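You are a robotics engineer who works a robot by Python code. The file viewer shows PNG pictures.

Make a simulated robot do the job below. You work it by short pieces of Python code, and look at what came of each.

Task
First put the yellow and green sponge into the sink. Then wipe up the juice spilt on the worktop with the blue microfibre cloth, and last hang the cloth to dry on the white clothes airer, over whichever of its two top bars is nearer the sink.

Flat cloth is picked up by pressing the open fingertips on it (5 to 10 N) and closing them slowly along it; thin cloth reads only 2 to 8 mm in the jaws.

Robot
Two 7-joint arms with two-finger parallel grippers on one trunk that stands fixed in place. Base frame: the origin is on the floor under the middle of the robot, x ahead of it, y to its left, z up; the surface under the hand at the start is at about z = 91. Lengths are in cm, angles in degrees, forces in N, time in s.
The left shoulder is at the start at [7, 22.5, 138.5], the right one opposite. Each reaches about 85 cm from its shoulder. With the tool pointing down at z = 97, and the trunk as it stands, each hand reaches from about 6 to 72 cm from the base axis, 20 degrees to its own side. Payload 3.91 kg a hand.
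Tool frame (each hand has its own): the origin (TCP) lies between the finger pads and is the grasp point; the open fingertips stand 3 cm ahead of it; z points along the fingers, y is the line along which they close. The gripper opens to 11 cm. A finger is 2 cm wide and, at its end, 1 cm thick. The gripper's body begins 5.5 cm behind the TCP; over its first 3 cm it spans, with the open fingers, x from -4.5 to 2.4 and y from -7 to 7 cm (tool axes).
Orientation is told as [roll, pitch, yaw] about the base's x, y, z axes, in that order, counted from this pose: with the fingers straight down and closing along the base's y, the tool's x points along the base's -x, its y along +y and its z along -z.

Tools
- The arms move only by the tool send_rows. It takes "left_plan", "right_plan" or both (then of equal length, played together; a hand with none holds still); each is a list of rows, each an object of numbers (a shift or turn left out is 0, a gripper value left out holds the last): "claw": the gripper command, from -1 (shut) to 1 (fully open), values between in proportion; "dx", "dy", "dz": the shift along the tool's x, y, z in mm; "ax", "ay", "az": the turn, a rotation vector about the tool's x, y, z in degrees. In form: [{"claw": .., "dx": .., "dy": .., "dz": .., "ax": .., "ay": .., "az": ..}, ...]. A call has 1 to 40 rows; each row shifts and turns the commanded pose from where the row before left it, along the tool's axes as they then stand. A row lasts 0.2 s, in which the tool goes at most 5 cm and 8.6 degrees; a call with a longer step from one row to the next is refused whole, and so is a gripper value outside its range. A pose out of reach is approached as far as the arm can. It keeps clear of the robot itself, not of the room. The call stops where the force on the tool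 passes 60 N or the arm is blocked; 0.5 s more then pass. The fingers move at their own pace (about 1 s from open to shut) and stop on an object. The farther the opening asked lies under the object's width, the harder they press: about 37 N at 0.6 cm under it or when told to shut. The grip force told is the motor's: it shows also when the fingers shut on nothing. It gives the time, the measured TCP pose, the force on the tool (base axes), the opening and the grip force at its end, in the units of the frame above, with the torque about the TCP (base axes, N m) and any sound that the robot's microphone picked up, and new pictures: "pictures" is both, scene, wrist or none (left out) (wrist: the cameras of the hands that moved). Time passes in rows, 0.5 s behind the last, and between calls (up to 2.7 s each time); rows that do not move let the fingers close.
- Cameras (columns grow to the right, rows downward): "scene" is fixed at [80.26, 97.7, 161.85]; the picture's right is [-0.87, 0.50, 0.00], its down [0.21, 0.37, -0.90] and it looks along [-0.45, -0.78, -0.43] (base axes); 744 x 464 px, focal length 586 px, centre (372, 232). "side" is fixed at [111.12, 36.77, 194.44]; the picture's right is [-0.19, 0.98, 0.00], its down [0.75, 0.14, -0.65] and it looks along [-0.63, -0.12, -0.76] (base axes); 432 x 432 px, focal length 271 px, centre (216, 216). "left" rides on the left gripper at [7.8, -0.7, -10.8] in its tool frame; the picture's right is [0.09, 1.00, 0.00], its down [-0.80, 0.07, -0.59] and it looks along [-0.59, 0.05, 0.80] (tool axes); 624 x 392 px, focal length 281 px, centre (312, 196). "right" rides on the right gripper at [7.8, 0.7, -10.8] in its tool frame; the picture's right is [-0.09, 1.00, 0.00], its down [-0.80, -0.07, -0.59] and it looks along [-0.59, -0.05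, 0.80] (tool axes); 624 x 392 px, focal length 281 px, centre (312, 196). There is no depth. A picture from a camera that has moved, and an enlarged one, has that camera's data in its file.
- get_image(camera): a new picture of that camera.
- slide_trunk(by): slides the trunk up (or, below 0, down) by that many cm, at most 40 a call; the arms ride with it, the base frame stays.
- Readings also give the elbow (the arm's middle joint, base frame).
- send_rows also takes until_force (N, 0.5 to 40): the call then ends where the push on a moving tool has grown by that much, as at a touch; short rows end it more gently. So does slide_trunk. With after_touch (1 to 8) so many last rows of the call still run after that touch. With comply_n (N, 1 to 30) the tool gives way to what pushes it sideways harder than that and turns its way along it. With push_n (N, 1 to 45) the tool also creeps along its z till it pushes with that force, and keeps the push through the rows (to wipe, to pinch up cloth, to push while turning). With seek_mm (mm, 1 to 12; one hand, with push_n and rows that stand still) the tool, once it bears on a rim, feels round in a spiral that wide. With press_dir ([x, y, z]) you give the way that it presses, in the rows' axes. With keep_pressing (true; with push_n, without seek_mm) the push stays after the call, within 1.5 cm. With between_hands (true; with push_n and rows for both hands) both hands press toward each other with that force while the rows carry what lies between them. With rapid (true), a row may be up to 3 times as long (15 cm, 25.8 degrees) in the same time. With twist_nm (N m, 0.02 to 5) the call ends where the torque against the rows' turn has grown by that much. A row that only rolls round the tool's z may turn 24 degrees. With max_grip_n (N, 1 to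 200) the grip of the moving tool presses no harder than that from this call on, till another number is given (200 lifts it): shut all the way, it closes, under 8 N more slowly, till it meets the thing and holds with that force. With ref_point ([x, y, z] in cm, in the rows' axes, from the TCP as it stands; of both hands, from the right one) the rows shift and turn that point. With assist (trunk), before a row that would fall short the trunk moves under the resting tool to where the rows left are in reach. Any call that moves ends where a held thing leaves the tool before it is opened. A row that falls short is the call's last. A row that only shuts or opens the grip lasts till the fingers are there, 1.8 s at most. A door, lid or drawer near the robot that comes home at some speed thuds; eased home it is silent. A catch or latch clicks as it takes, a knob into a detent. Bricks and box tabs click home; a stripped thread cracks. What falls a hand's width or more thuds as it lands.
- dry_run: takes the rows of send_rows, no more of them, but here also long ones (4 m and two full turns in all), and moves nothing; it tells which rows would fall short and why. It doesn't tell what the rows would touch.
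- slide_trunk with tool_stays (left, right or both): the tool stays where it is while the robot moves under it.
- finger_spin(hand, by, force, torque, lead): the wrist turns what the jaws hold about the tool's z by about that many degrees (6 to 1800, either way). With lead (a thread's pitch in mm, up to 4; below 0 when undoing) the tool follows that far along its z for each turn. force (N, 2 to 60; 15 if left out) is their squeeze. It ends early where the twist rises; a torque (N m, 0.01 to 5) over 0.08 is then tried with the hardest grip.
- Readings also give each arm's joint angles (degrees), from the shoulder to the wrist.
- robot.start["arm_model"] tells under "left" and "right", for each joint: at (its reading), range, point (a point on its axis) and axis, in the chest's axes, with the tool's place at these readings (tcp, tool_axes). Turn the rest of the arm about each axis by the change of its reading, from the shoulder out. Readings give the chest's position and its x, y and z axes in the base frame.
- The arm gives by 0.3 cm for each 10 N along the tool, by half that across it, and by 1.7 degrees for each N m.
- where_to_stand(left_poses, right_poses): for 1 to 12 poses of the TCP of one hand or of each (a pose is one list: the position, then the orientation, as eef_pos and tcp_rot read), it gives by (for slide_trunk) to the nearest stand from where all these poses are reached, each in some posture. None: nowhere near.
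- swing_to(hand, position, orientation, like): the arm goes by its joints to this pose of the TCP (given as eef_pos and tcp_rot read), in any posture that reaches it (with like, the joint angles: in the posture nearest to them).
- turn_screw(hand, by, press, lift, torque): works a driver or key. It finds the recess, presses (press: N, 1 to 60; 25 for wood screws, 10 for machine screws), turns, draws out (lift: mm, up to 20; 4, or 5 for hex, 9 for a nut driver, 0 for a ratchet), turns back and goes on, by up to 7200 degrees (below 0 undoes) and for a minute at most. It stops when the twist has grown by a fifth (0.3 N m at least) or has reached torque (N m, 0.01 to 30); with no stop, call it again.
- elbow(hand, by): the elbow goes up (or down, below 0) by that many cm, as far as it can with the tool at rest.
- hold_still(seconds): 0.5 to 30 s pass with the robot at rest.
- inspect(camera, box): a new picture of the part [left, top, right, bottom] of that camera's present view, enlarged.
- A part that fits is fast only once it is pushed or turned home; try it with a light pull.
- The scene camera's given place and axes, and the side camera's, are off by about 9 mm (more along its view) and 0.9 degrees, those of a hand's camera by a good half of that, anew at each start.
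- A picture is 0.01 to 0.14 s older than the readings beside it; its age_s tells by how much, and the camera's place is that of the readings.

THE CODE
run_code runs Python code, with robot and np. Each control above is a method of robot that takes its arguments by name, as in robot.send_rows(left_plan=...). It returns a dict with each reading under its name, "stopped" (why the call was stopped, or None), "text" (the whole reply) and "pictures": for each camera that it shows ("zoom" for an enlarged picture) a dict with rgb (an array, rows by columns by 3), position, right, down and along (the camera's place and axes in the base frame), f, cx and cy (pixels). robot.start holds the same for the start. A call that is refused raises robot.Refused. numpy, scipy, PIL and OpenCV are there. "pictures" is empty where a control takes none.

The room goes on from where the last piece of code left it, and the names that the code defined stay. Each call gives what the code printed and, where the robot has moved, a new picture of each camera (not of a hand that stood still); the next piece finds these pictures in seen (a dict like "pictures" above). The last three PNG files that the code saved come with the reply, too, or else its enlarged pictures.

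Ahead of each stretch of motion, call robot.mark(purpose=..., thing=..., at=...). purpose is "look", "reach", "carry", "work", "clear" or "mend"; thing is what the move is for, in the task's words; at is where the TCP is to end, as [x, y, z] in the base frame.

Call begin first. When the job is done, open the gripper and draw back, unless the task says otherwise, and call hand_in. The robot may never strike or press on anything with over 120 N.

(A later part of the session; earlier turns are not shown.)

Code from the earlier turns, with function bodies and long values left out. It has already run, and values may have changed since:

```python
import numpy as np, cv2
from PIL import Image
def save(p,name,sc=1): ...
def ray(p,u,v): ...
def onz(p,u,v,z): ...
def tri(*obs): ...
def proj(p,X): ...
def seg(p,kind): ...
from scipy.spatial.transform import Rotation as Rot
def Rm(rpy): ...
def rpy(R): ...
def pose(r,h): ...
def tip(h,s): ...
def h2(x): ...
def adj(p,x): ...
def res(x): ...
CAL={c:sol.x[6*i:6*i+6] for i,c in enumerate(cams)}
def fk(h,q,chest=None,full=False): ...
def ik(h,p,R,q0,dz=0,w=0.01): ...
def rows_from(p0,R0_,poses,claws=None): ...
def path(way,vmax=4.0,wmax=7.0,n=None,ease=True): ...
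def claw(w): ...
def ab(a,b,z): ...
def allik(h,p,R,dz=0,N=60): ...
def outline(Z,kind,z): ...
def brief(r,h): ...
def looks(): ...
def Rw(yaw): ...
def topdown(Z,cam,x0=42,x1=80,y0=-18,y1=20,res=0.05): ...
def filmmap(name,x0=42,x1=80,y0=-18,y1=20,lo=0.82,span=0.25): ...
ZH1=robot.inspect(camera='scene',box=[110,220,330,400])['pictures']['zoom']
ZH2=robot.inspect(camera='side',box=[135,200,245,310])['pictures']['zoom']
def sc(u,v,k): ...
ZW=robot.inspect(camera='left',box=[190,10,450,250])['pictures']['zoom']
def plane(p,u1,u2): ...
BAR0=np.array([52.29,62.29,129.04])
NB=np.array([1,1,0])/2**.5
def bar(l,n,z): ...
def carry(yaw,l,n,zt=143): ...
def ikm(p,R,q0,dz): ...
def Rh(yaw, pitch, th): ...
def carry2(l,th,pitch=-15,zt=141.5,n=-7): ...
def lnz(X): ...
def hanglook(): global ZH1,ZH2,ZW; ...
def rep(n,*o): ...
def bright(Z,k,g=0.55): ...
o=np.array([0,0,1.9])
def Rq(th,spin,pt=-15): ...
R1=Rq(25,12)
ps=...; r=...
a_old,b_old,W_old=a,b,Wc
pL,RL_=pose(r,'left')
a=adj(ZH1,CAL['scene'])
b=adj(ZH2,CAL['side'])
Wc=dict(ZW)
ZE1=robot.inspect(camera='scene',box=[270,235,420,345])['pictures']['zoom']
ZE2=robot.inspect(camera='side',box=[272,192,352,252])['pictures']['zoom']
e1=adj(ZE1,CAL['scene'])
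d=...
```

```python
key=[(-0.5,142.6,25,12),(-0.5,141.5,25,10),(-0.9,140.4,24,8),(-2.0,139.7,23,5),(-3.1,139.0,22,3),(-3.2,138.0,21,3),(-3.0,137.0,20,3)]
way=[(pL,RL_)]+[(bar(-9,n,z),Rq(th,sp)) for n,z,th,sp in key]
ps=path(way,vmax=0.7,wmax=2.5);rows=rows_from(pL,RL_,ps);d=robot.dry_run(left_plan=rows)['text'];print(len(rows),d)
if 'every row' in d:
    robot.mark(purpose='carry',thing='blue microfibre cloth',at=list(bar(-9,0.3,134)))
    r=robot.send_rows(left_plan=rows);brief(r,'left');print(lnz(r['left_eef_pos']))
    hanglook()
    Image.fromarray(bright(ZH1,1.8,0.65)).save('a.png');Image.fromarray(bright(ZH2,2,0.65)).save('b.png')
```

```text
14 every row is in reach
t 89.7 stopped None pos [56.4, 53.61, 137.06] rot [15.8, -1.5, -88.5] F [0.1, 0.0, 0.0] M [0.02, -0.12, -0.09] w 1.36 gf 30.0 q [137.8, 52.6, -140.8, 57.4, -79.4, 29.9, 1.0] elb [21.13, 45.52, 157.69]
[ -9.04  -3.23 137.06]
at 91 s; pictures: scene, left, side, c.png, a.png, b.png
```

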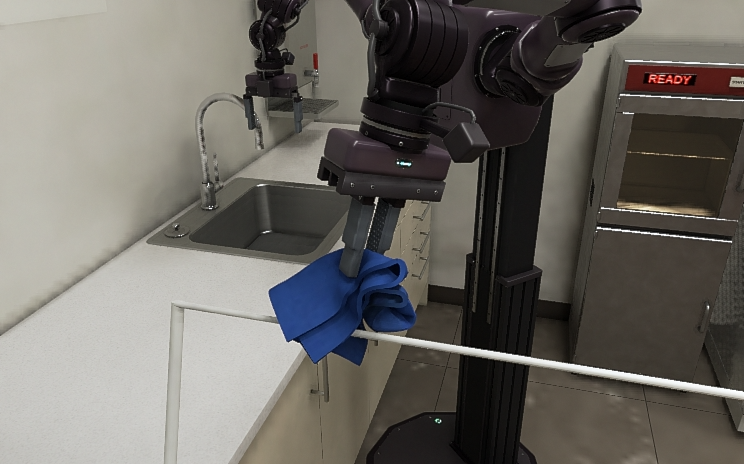

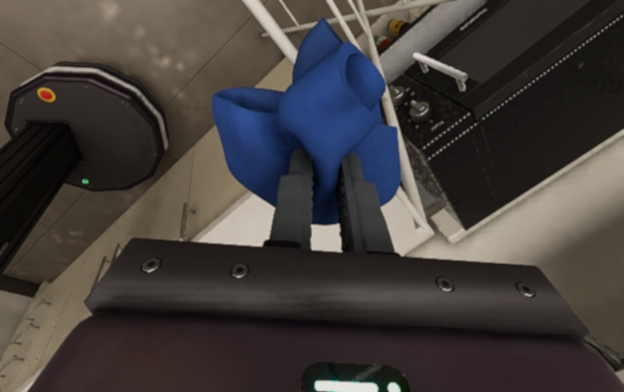

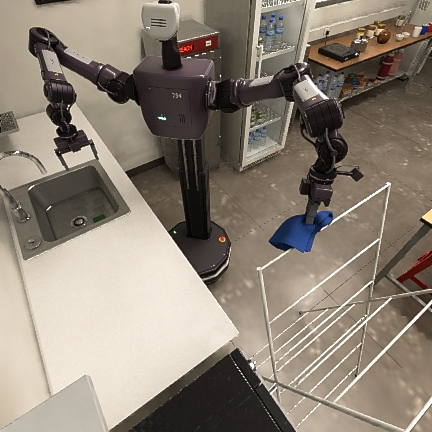

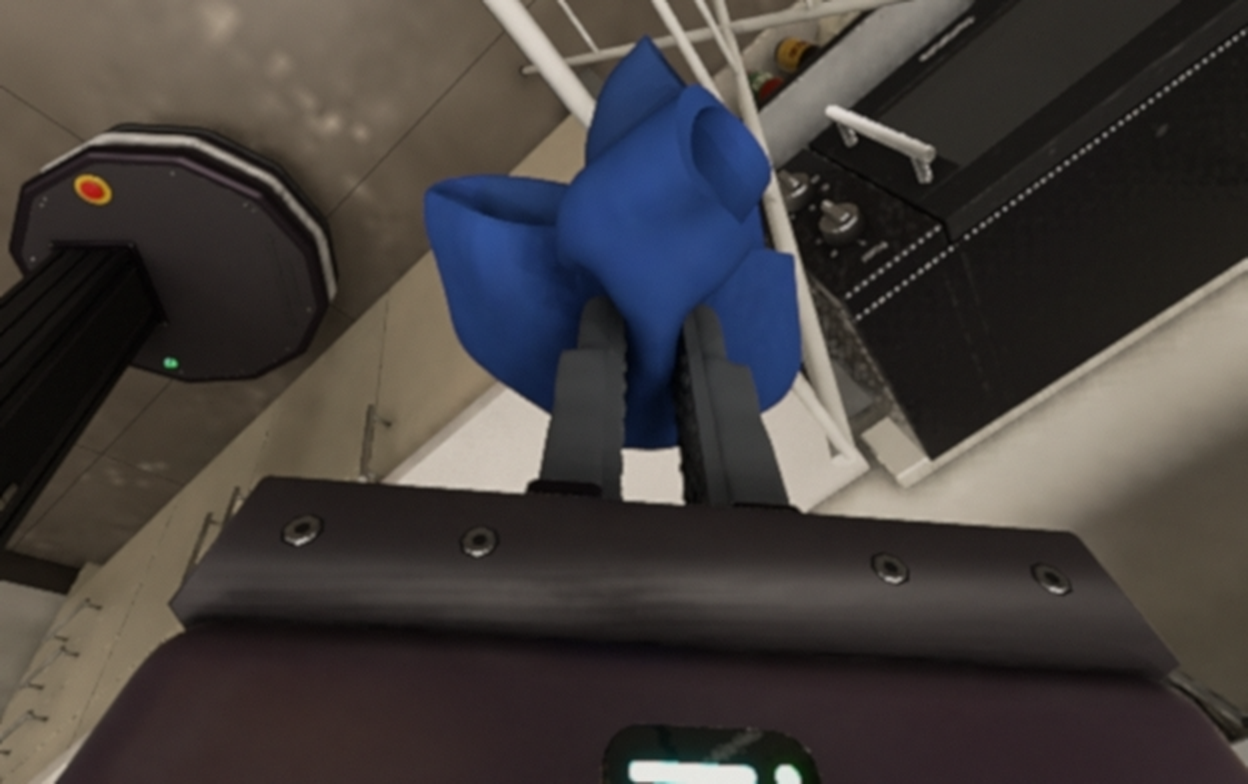

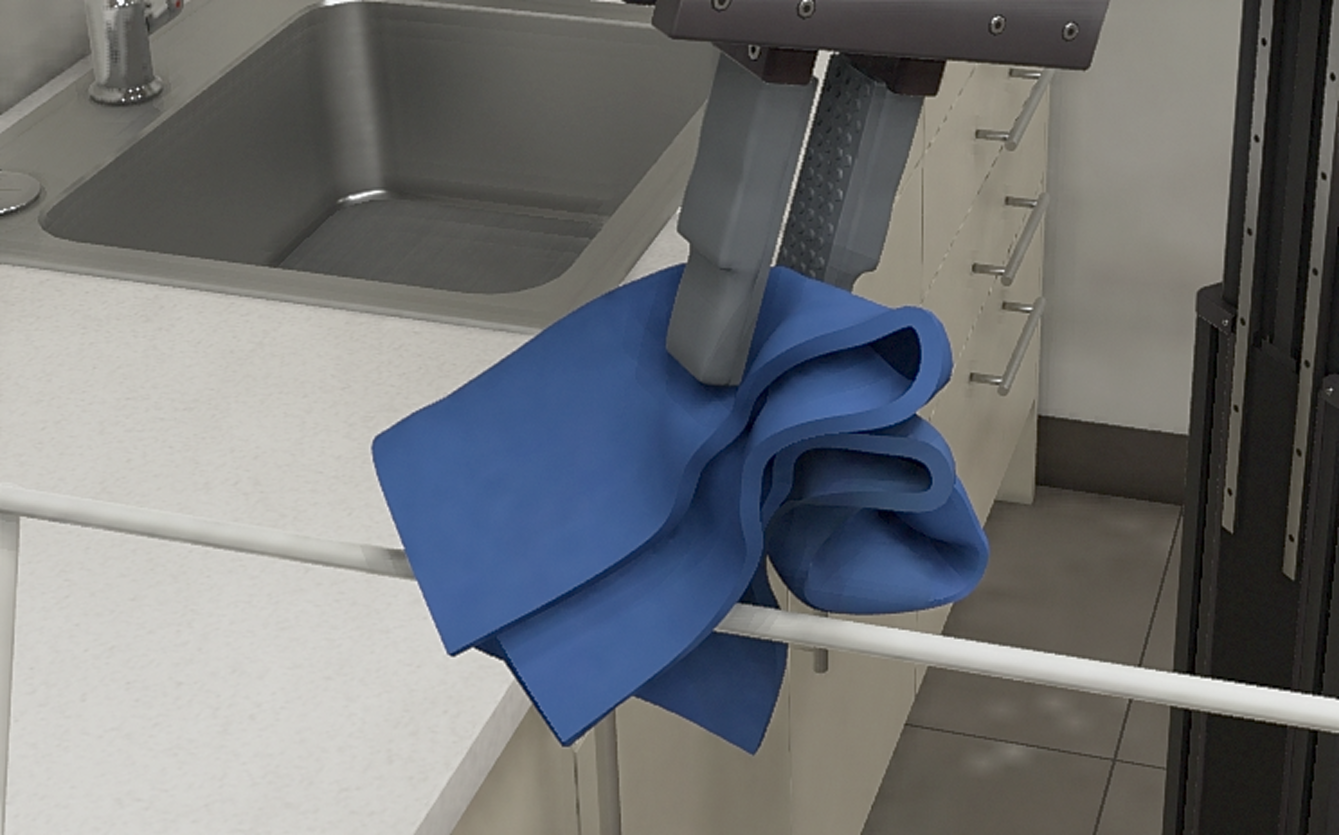

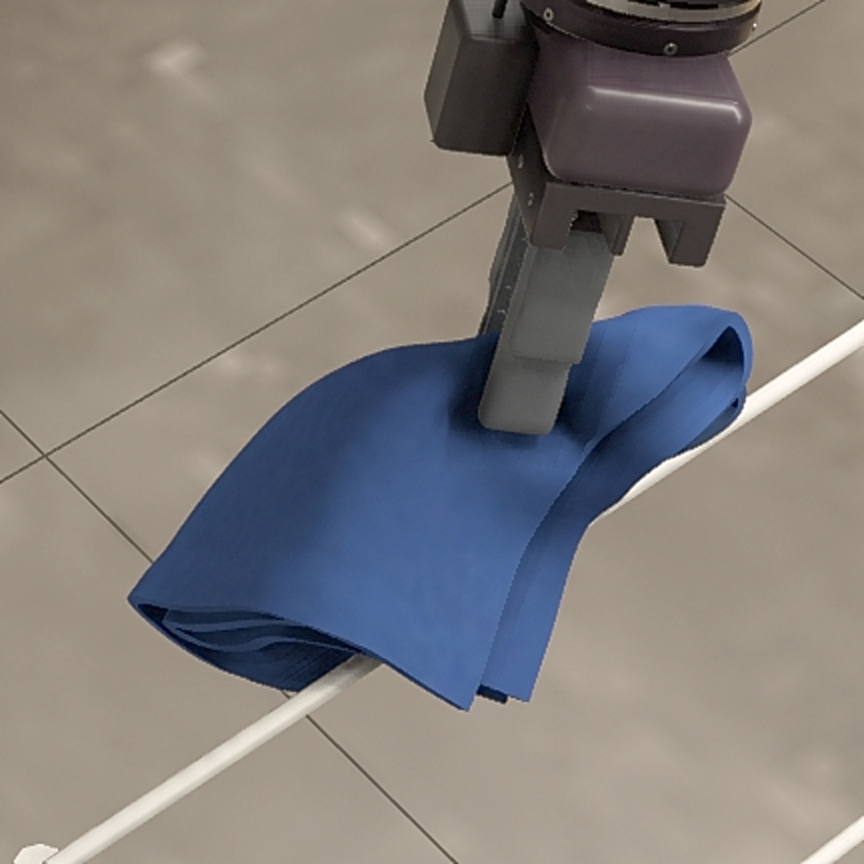

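```python
a_mid=a
pL,RL_=pose(r,'left')
a=adj(ZH1,CAL['scene']);b=adj(ZH2,CAL['side']);Wc=dict(ZW);Wc['cx']+=9;Wc['cy']+=5
views=[(a_old,sc(653,681,1.6),np.array([54.98,52.15,141.54]),Rm([18.8,0.3,-85.2])),(a_mid,sc(695,695,1.6),np.array([57.8,55.09,143.02]),Rm([18.8,5.0,-96.8])),(a,sc(755,752,1.8),pL,RL_)]
def totool(c,p,R):
    q=dict(c);q['position']=R.T@(c['position']-p)
    for k in('right','down','along'): q[k]=R.T@c[k]
    return q
for idx in ((0,1),(0,2),(1,2),(0,1,2)):
    X,e=tri(*[(totool(views[i][0],views[i][2],views[i][3]),*views[i][1]) for i in idx])
    print(idx,X,e,'now',lnz(pL+RL_@X),'mid',lnz(views[1][2]+views[1][3]@X))
o_,d=ray(a,*sc(755,752,1.8))
for n in (-6,-5,-4,-3,-2,-1):
    X=o_+d*(n-(o_-BAR0)@NB)/(d@NB);print(lnz(X),'side',(proj(b,X)*2).round(0),'wrist',(proj(Wc,X)*2).round(0),'dist to tip',np.linalg.norm(X-(pL+RL_@[0,1.2,3])).round(1))
for nm,q,s in (('D4',(452,655),(468,710)),('D3',(566,745),(528,700))):
    X,e=tri((a,*sc(*q,1.8)),(b,*sc(*s,2)));print(nm,lnz(X),e,np.linalg.norm(X-(pL+RL_@[0,1.2,3])))
ZE1=robot.inspect(camera='scene',box=[270,270,420,375])['pictures']['zoom']
ZE2=robot.inspect(camera='side',box=[262,205,342,265])['pictures']['zoom']
Image.fromarray(bright(ZE1,2)).save('a.png');Image.fromarray(bright(ZE2,2.4)).save('b.png')
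```

```text
(0, 1) [-1.93 -4.49 14.1 ] [0.36, 0.36] now [-10.39  -5.17 122.32] mid [ -9.61  -1.51 128.11]
(0, 2) [ 1.21 -1.99 12.87] [0.13, 0.13] now [ -9.5   -1.48 124.11] mid [ -9.33   2.03 130.35]
(1, 2) [ 1.48 -2.32 12.45] [0.48, 0.48] now [ -9.01  -1.6  124.42] mid [ -8.83   1.94 130.66]
(0, 1, 2) [ 0.21 -3.   13.25] [0.29, 0.64, 0.41] now [ -9.64  -2.8  123.5 ] mid [ -9.25   0.78 129.58]
[-10.81  -6.   120.34] side [312. 600.] wrist [530. 242.] dist to tip 14.8
[-10.49  -5.   121.16] side [344. 602.] wrist [543. 230.] dist to tip 13.7
[-10.18  -4.   121.99] side [376. 603.] wrist [557. 217.] dist to tip 12.7
[ -9.86  -3.   122.81] side [410. 604.] wrist [571. 203.] dist to tip 11.8
[ -9.55  -2.   123.63] side [444. 606.] wrist [587. 188.] dist to tip 10.9
[ -9.23  -1.   124.46] side [479. 607.] wrist [605. 171.] dist to tip 10.2
D4 [-15.29   2.83 128.73] [0.11, 0.11] 8.86133206705089
D3 [-12.44   3.14 127.08] [0.05, 0.05] 9.160950797424656
at 91 s; pictures: a.png, b.png
```

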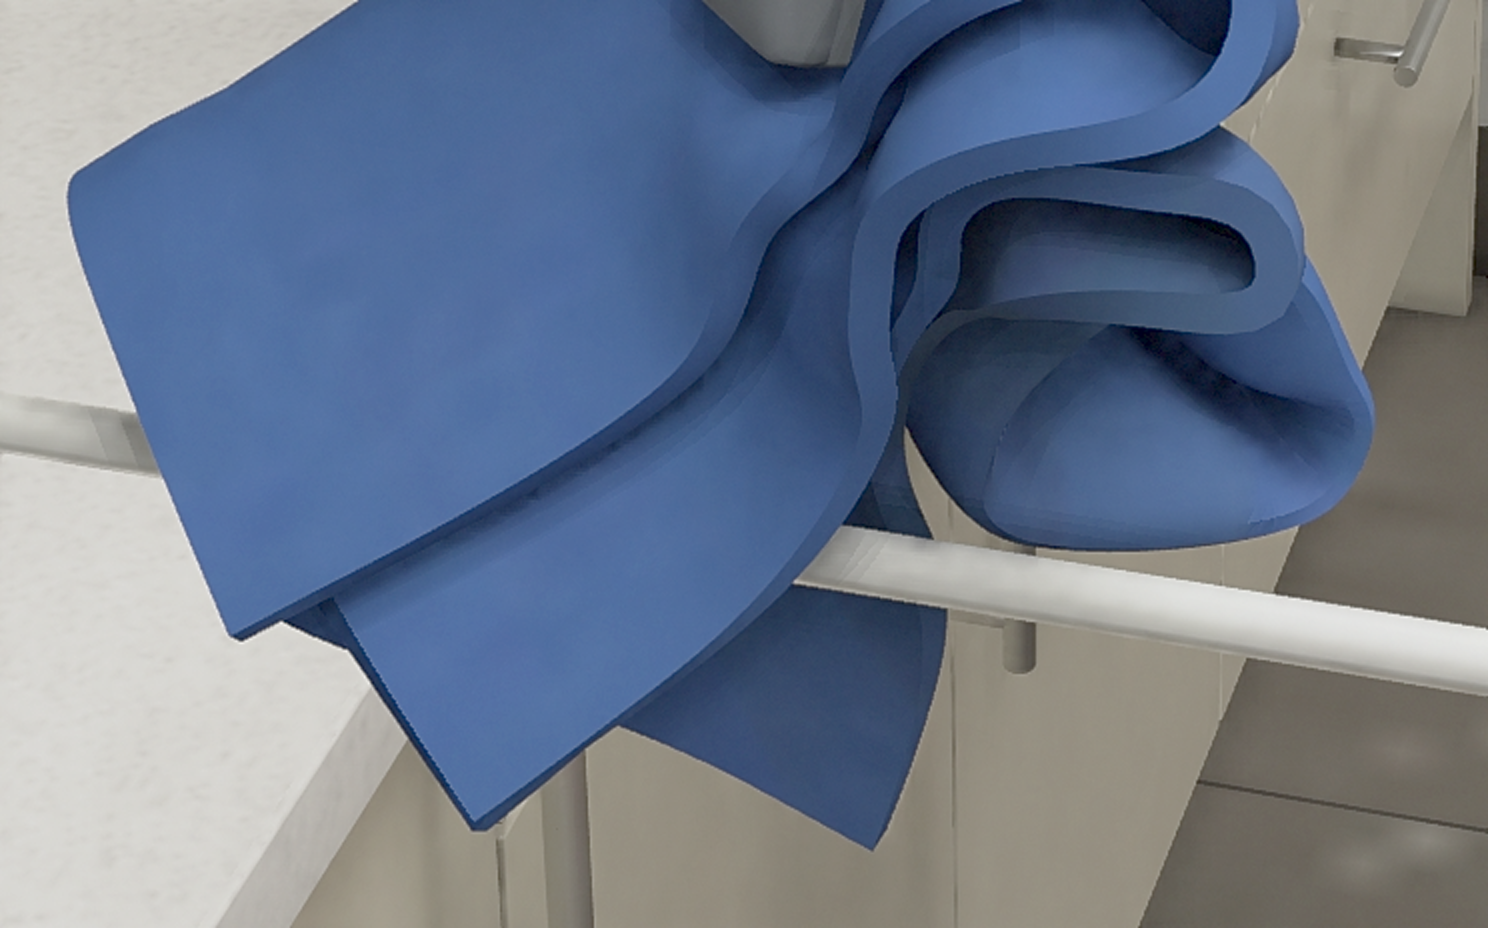

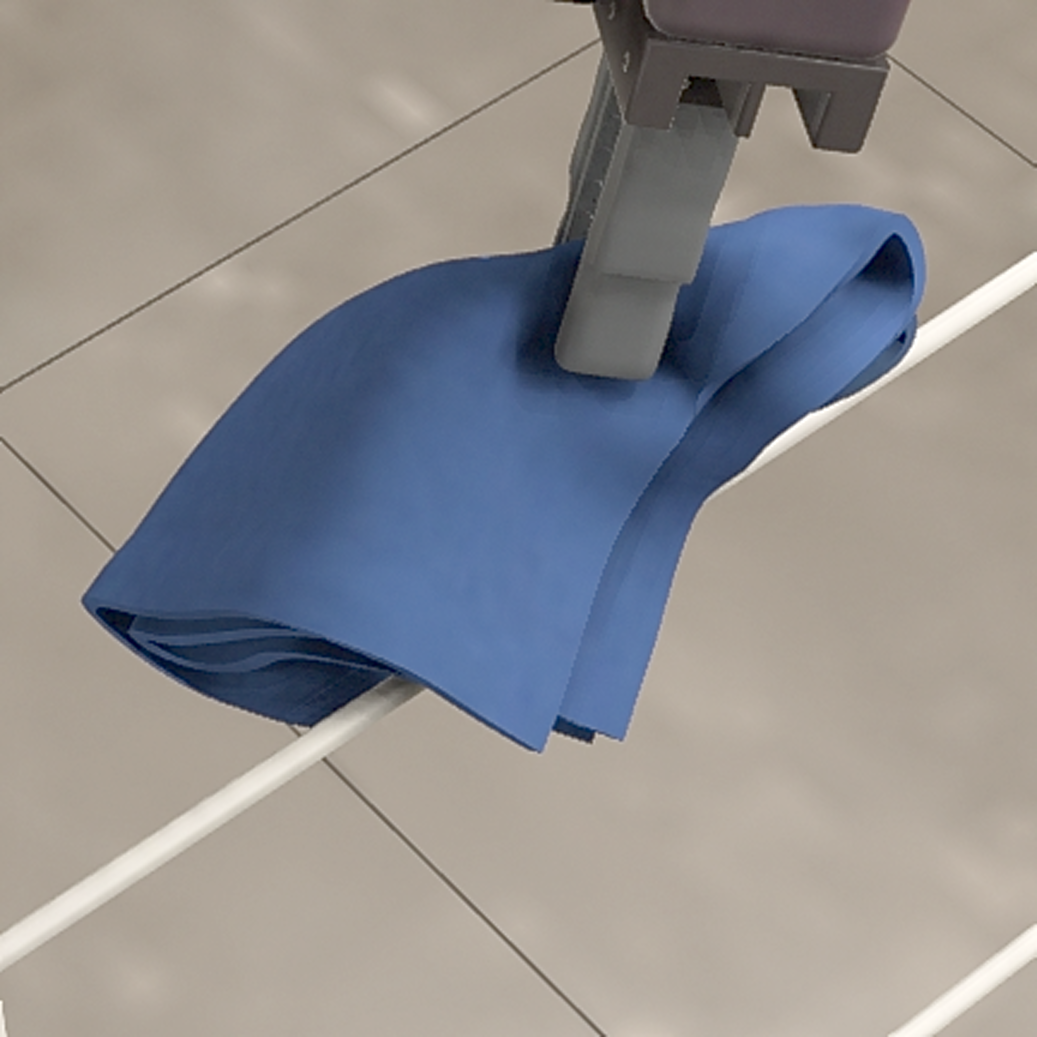

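```python
for thx in (29,32,35):
    key=[(-2.8,140.5,23,7),(-1.5,143.0,26,12),(0.5,143.5,(26+thx)/2+1,13),(2.3,143.3,thx,14)]
    way=[(pL,RL_)]+[(bar(-9,n,z),Rq(th,sp)) for n,z,th,sp in key]
    ps=path(way,vmax=1.2,wmax=3.5);rows=rows_from(pL,RL_,ps);d=robot.dry_run(left_plan=rows)['text'];print(thx,len(rows),d)
    if 'every row' in d: break
if 'every row' in d:
    robot.mark(purpose='mend',thing='blue microfibre cloth',at=list(bar(-9,2.3,143.3)))
    r=robot.send_rows(left_plan=rows);brief(r,'left');print(lnz(r['left_eef_pos']))
    hanglook()
    Image.fromarray(bright(ZH1,1.8,0.65)).save('a.png');Image.fromarray(bright(ZH2,2,0.65)).save('b.png')
```

```text
29 11 every row is in reach
t 93.9 stopped None pos [60.26, 57.81, 143.26] rot [21.2, 8.6, -98.1] F [-0.6, -0.5, 0.2] M [-0.05, 0.04, 0.17] w 1.35 gf 29.5 q [133.7, 41.5, -146.1, 36.7, -76.2, 37.6, -17.9] elb [24.7, 41.32, 159.27]
[ -8.8    2.47 143.26]
at 96 s; pictures: scene, left, side, c.png, a.png, b.png
```

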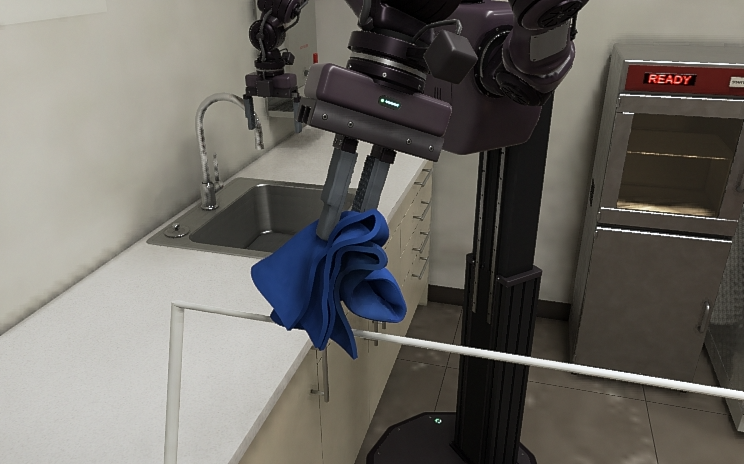

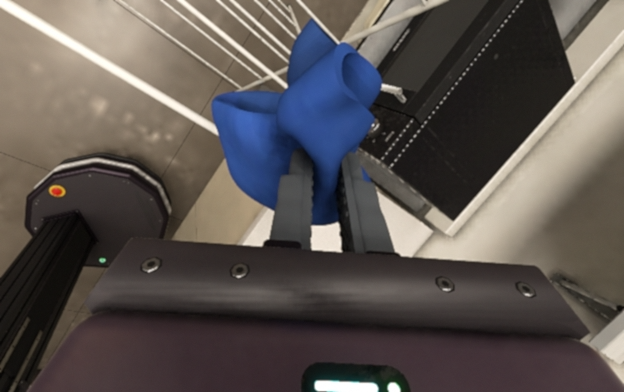

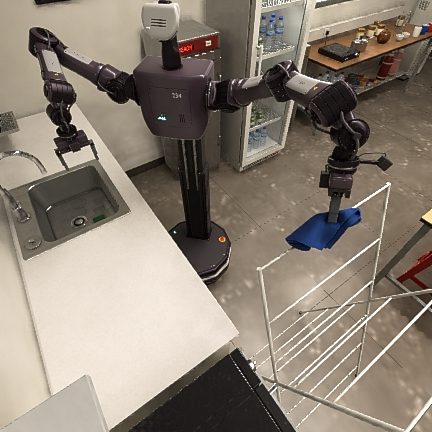

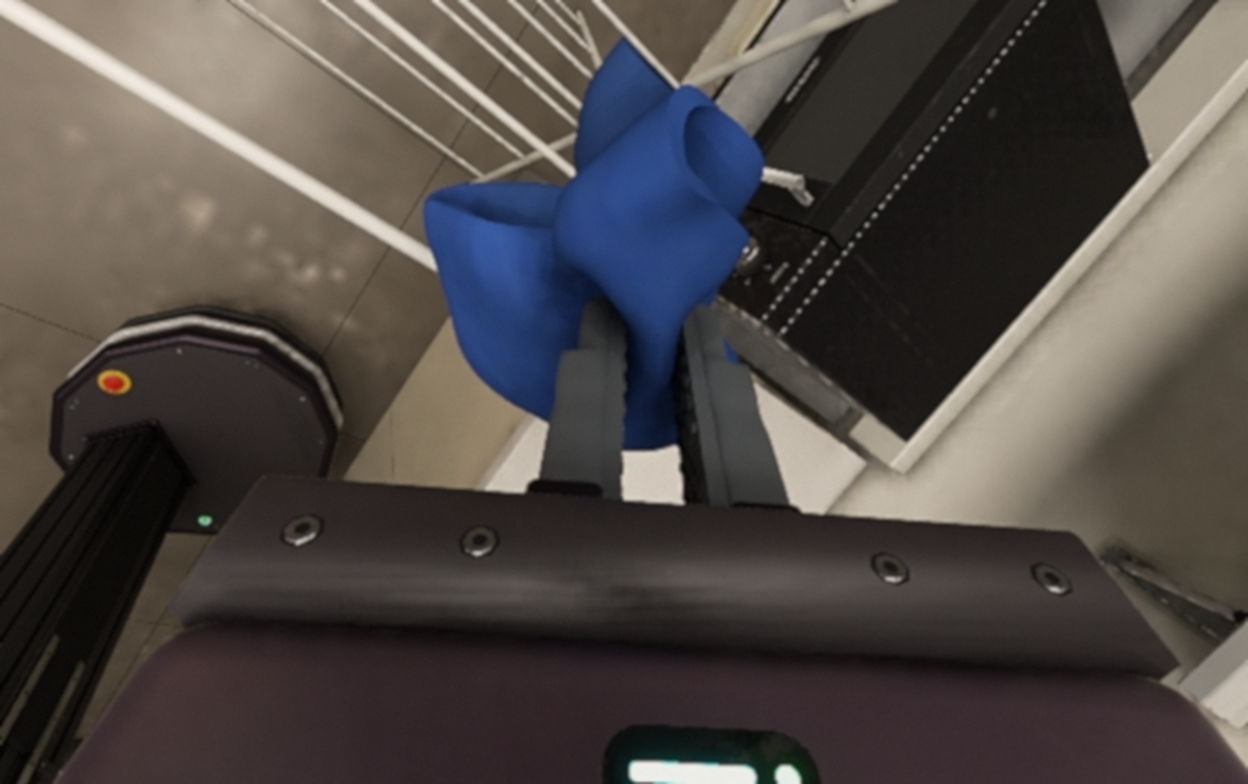

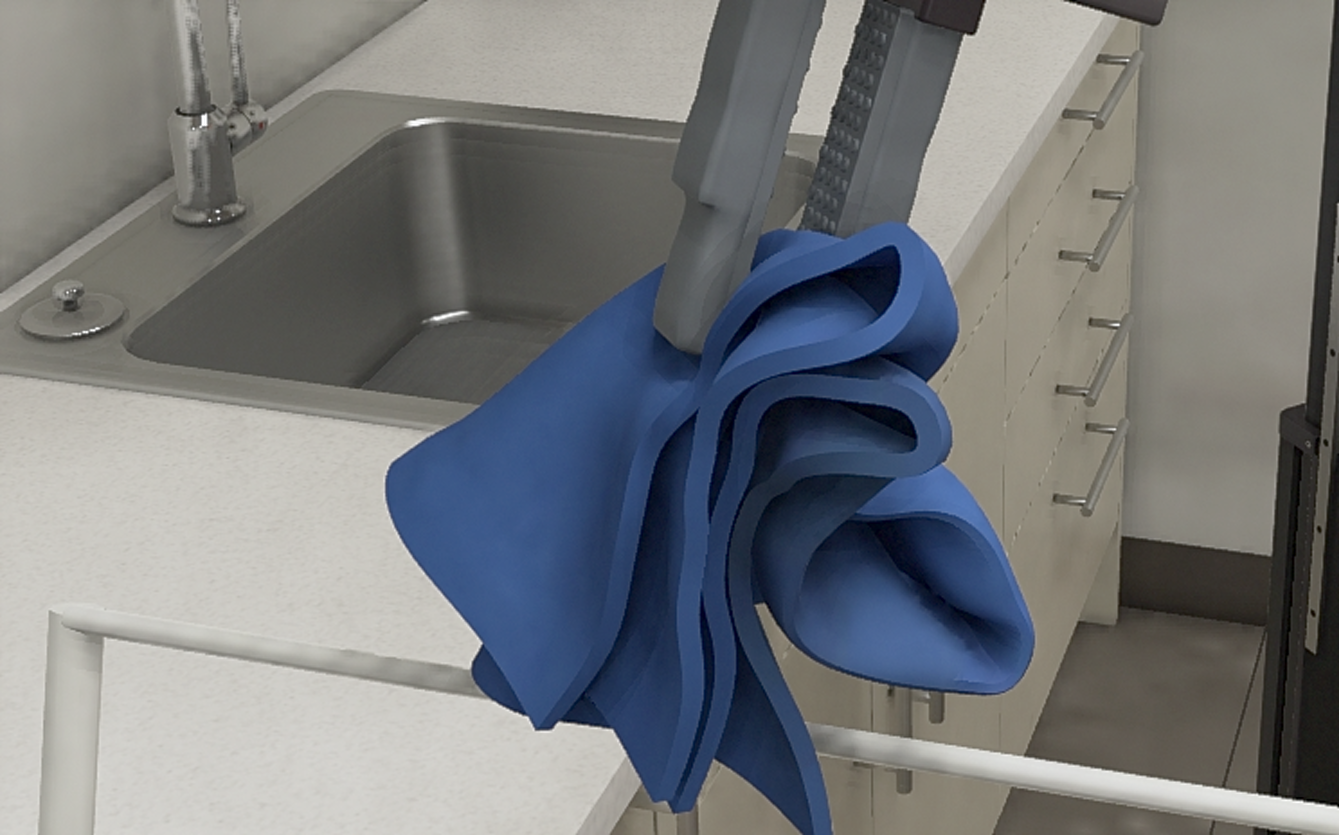

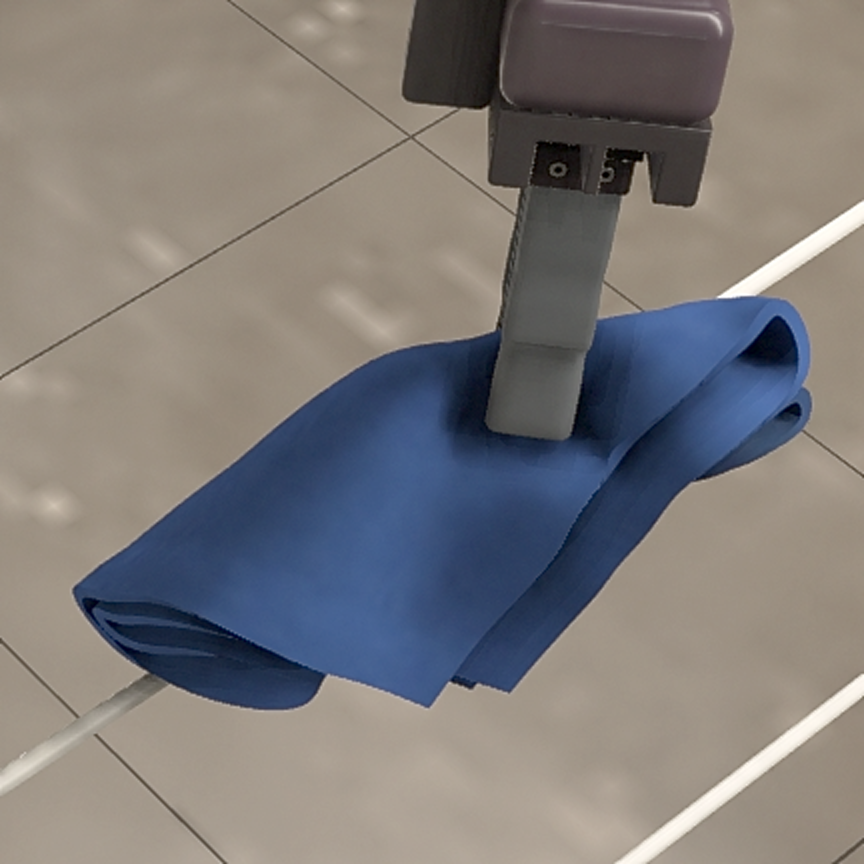

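```python
pL,RL_=pose(r,'left')
ZE1=robot.inspect(camera='scene',box=[250,260,420,375])['pictures']['zoom']
e1=adj(ZE1,CAL['scene']);m,c=seg(ZE1,'blue');vv,uu=np.nonzero(m);i=np.argmax(vv);print(uu[i],vv[i])
o_,d=ray(e1,uu[i],vv[i])
for n in (1,2,3,4,5):
    X=o_+d*(n-(o_-BAR0)@NB)/(d@NB);print(lnz(X),'dist to tip',np.linalg.norm(X-(pL+RL_@[0,1.2,3])).round(1))
key=[(1.6,142.2,28,14),(0.5,141.0,27,14),(-0.8,140.0,25,12),(-2.2,139.3,23,8),(-3.0,138.4,21,5),(-3.0,137.2,20,4)]
way=[(pL,RL_)]+[(bar(-9,n,z),Rq(th,sp)) for n,z,th,sp in key]
ps=path(way,vmax=0.7,wmax=2.5);rows=rows_from(pL,RL_,ps);d=robot.dry_run(left_plan=rows)['text'];print(len(rows),d)
if 'every row' in d:
    robot.mark(purpose='carry',thing='blue microfibre cloth',at=list(bar(-9,0.3,134)))
    r=robot.send_rows(left_plan=rows);brief(r,'left');print(lnz(r['left_eef_pos']))
    hanglook()
    Image.fromarray(bright(ZH1,1.8,0.65)).save('a.png');Image.fromarray(bright(ZH2,2,0.65)).save('b.png')
```

```text
450 400
[ -9.2    1.   126.68] dist to tip 14.6
[ -8.87   2.   127.49] dist to tip 13.7
[ -8.55   3.   128.3 ] dist to tip 12.8
[ -8.22   4.   129.11] dist to tip 12.0
[ -7.89   5.   129.92] dist to tip 11.3
15 every row is in reach
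t 99.8 stopped None pos [56.43, 53.82, 137.25] rot [15.8, -1.2, -89.3] F [-0.2, -0.7, -1.1] M [0.02, -0.08, -0.1] w 1.34 gf 29.0 q [136.2, 52.6, -138.0, 55.6, -81.2, 28.6, -1.4] elb [21.23, 45.5, 157.24]
[ -8.92  -3.06 137.25]
at 100 s; pictures: scene, left, side, c.png, a.png, b.png
```

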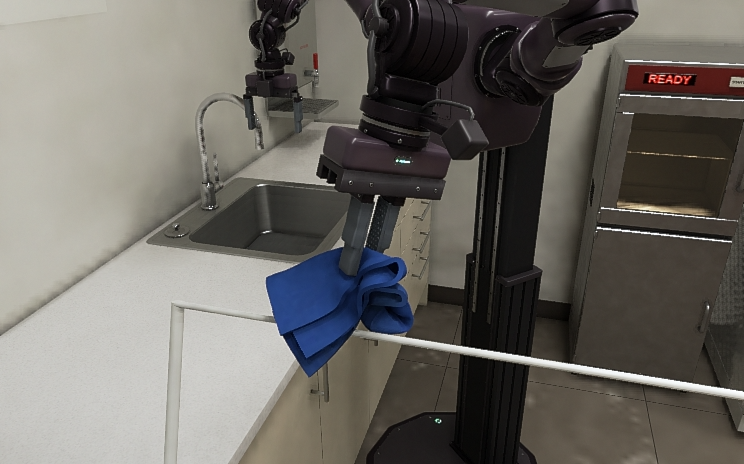

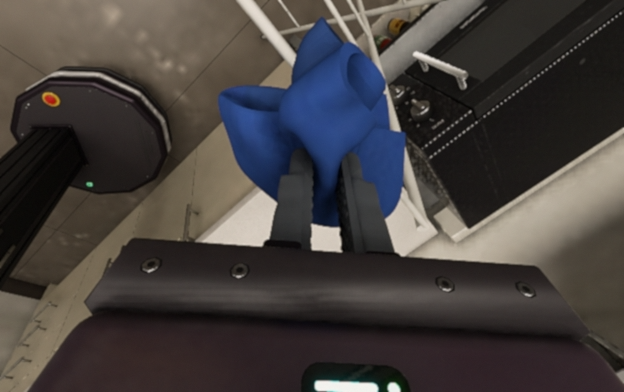

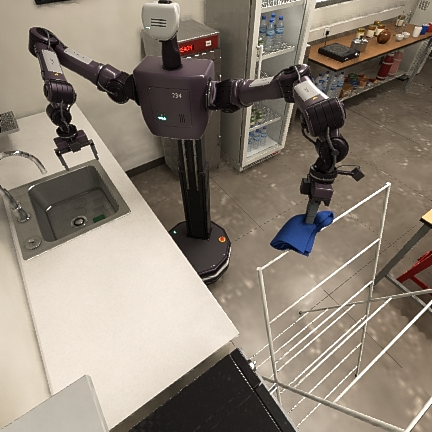

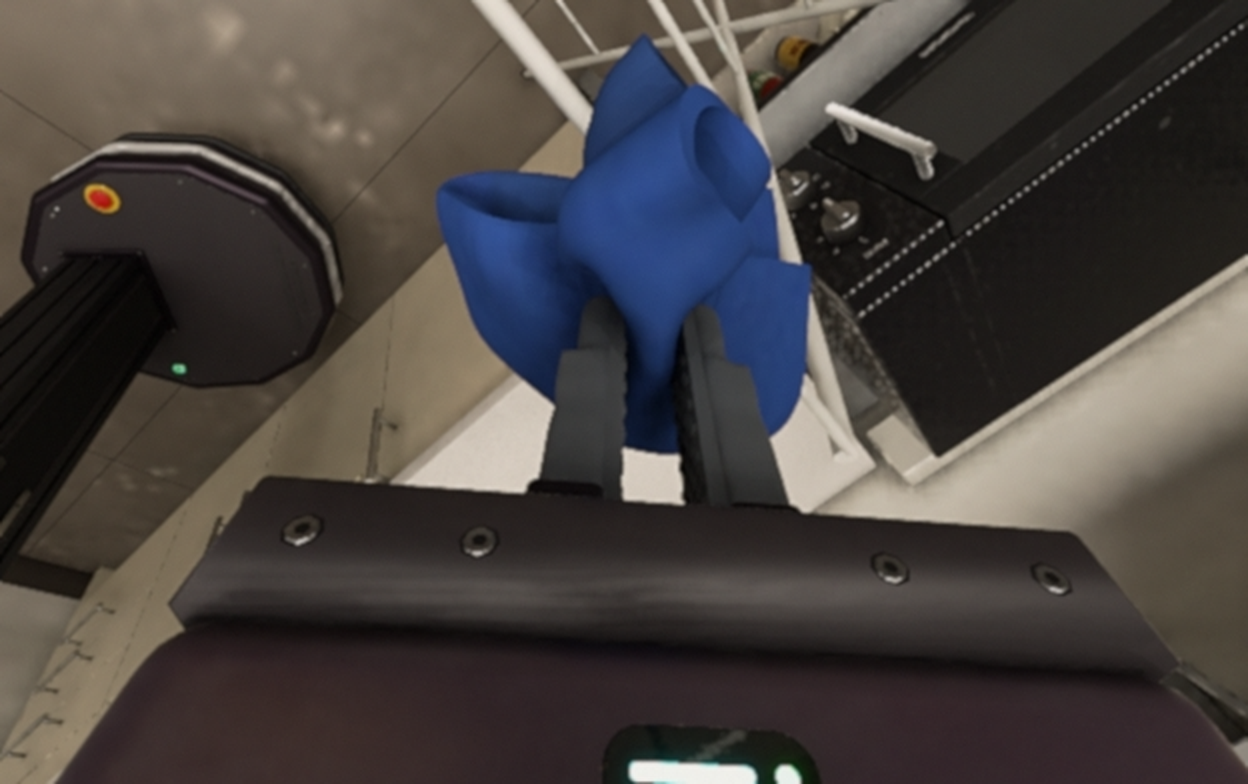

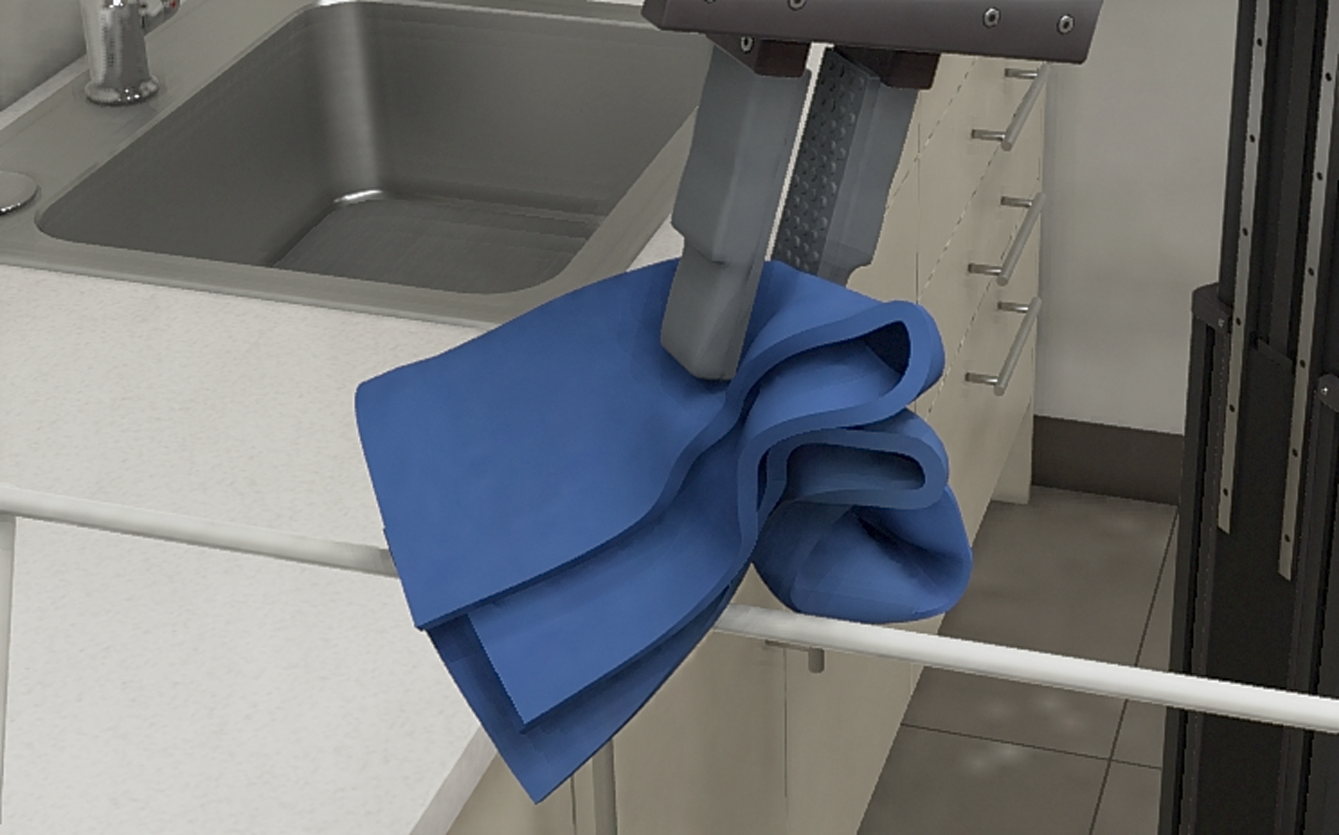

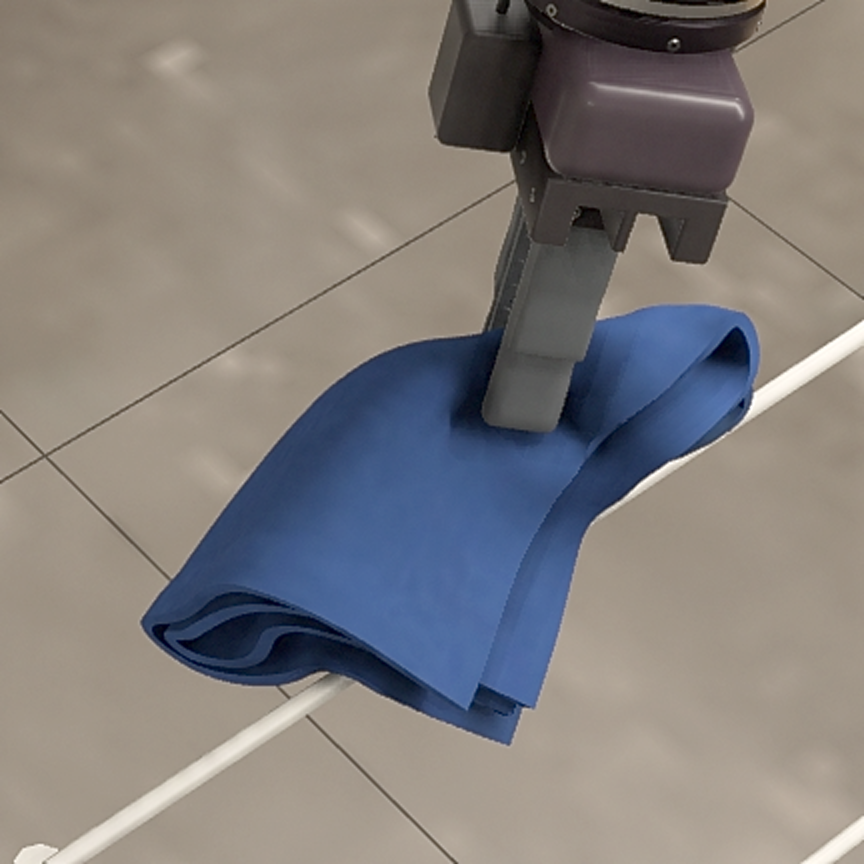

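```python
def cams():
    global a,b,Wc,pL,RL_
    pL,RL_=pose(r,'left');a=adj(ZH1,CAL['scene']);b=adj(ZH2,CAL['side']);Wc=dict(ZW);Wc['cx']+=9;Wc['cy']+=5
cams()
D1=rep('L1 corner',(a,*sc(537,802,1.8)),(b,*sc(511,743,2)))
D3=rep('L3 corner',(a,*sc(524,728,1.8)),(b,*sc(533,707,2)))
D4=rep('L4 corner',(a,*sc(419,627,1.8)),(b,*sc(469,709,2)),(Wc,*sc(810,266,2)))
B=rep('B',(a,*sc(968,570,1.8)),(Wc,*sc(439,195,2)))
T=rep('top of end',(a,*sc(358,392,1.8)),(b,*sc(235,587,2)))
A1=rep('A upper',(a,*sc(915,310,1.8)),(b,*sc(735,318,2)),(Wc,*sc(700,90,2)))
A2=rep('A lower',(a,*sc(945,480,1.8)),(Wc,*sc(645,37,2)))
print([(l,(proj(b,bar(l,0,129.5))*2).round(0).tolist()) for l in (-21,-20,-19,-18,-17)],[(l,(proj(a,bar(l,0,129.5))*1.8).round(0).tolist()) for l in (-20,-19,-11,-10)])
o_,d=ray(b,*sc(143,622,2))
for z in (126,127,128,129,130): X=o_+d*(z-o_[2])/d[2];print('C?',lnz(X),np.linalg.norm(X-B).round(1),(proj(a,X)*1.8).round(0))
```

```text
L1 corner [-13.     3.47 125.59] [0.06, 0.06] scene [475. 714.] side [511. 741.] wrist [743. 171.]
L3 corner [-13.08   3.67 127.85] [0.01, 0.01] scene [465. 647.] side [533. 706.] wrist [773. 187.]
L4 corner [-15.82   3.03 129.54] [0.09, 0.14, 0.06] scene [370. 560.] side [467. 704.] wrist [811. 264.]
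B [ -4.9   -5.18 127.78] [0.05, 0.05] scene [858. 506.] side [502. 404.] wrist [437. 193.]
top of end [-19.9   -3.05 131.75] [0.01, 0.01] scene [318. 348.] side [235. 587.] wrist [760. 443.]
A upper [ -4.87   1.1  137.98] [0.25, 0.49, 0.56] scene [812. 286.] side [753. 316.] wrist [690. 127.]
A lower [ -4.11   1.77 134.74] [0.12, 0.12] scene [835. 425.] side [753. 391.] wrist [640.  31.]
[(-21, [266.0, 718.0]), (-20, [290.0, 702.0]), (-19, [315.0, 686.0]), (-18, [339.0, 670.0]), (-17, [363.0, 654.0])] [(-20, [308.0, 533.0]), (-19, [346.0, 539.0]), (-11, [662.0, 590.0]), (-10, [703.0, 596.0])]
C? [-19.57  -6.19 126.  ] 14.8 [437. 523.]
C? [-20.16  -5.75 127.  ] 15.3 [407. 497.]
C? [-20.75  -5.31 128.  ] 15.9 [377. 470.]
C? [-21.34  -4.87 129.  ] 16.5 [346. 442.]
C? [-21.94  -4.43 130.  ] 17.2 [314. 414.]
at 100 s; pictures: none, as the robot has not moved
```

```python
def seat(n,z,R,l=-9):
    tipo=R@np.array([0,-1.2,3.]);return bar(l,n,z)-tipo
Rf=Rq(17,8);PF=seat(0.3,131.0,Rf);print(lnz(PF))
way=[(pL,RL_),(bar(-9,-2.0,135.5),Rq(19,5)),(PF,Rf)]
ps=path(way,vmax=0.6,wmax=2);rows=rows_from(pL,RL_,ps);d=robot.dry_run(left_plan=rows)['text'];print(len(rows),d)
if 'every row' in d:
    robot.mark(purpose='carry',thing='blue microfibre cloth',at=list(PF))
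    r=robot.send_rows(left_plan=rows,until_force=4);brief(r,'left');print(lnz(r['left_eef_pos']))
    hanglook()
    Image.fromarray(bright(ZH1,1.8,0.65)).save('a.png');Image.fromarray(bright(ZH2,2,0.65)).save('b.png')
```

```text
[ -9.25   0.7  134.2 ]
11 every row is in reach
t 103.5 stopped None pos [59.44, 56.15, 134.06] rot [13.7, -2.4, -92.7] F [0.1, -0.6, 0.9] M [-0.04, -0.04, 0.0] w 1.33 gf 29.4 q [121.2, 40.6, -145.7, 31.7, -77.8, 47.1, -13.1] elb [28.08, 41.29, 155.2]
[ -9.4    0.71 134.06]
at 103 s; pictures: scene, left, side, c.png, a.png, b.png
```

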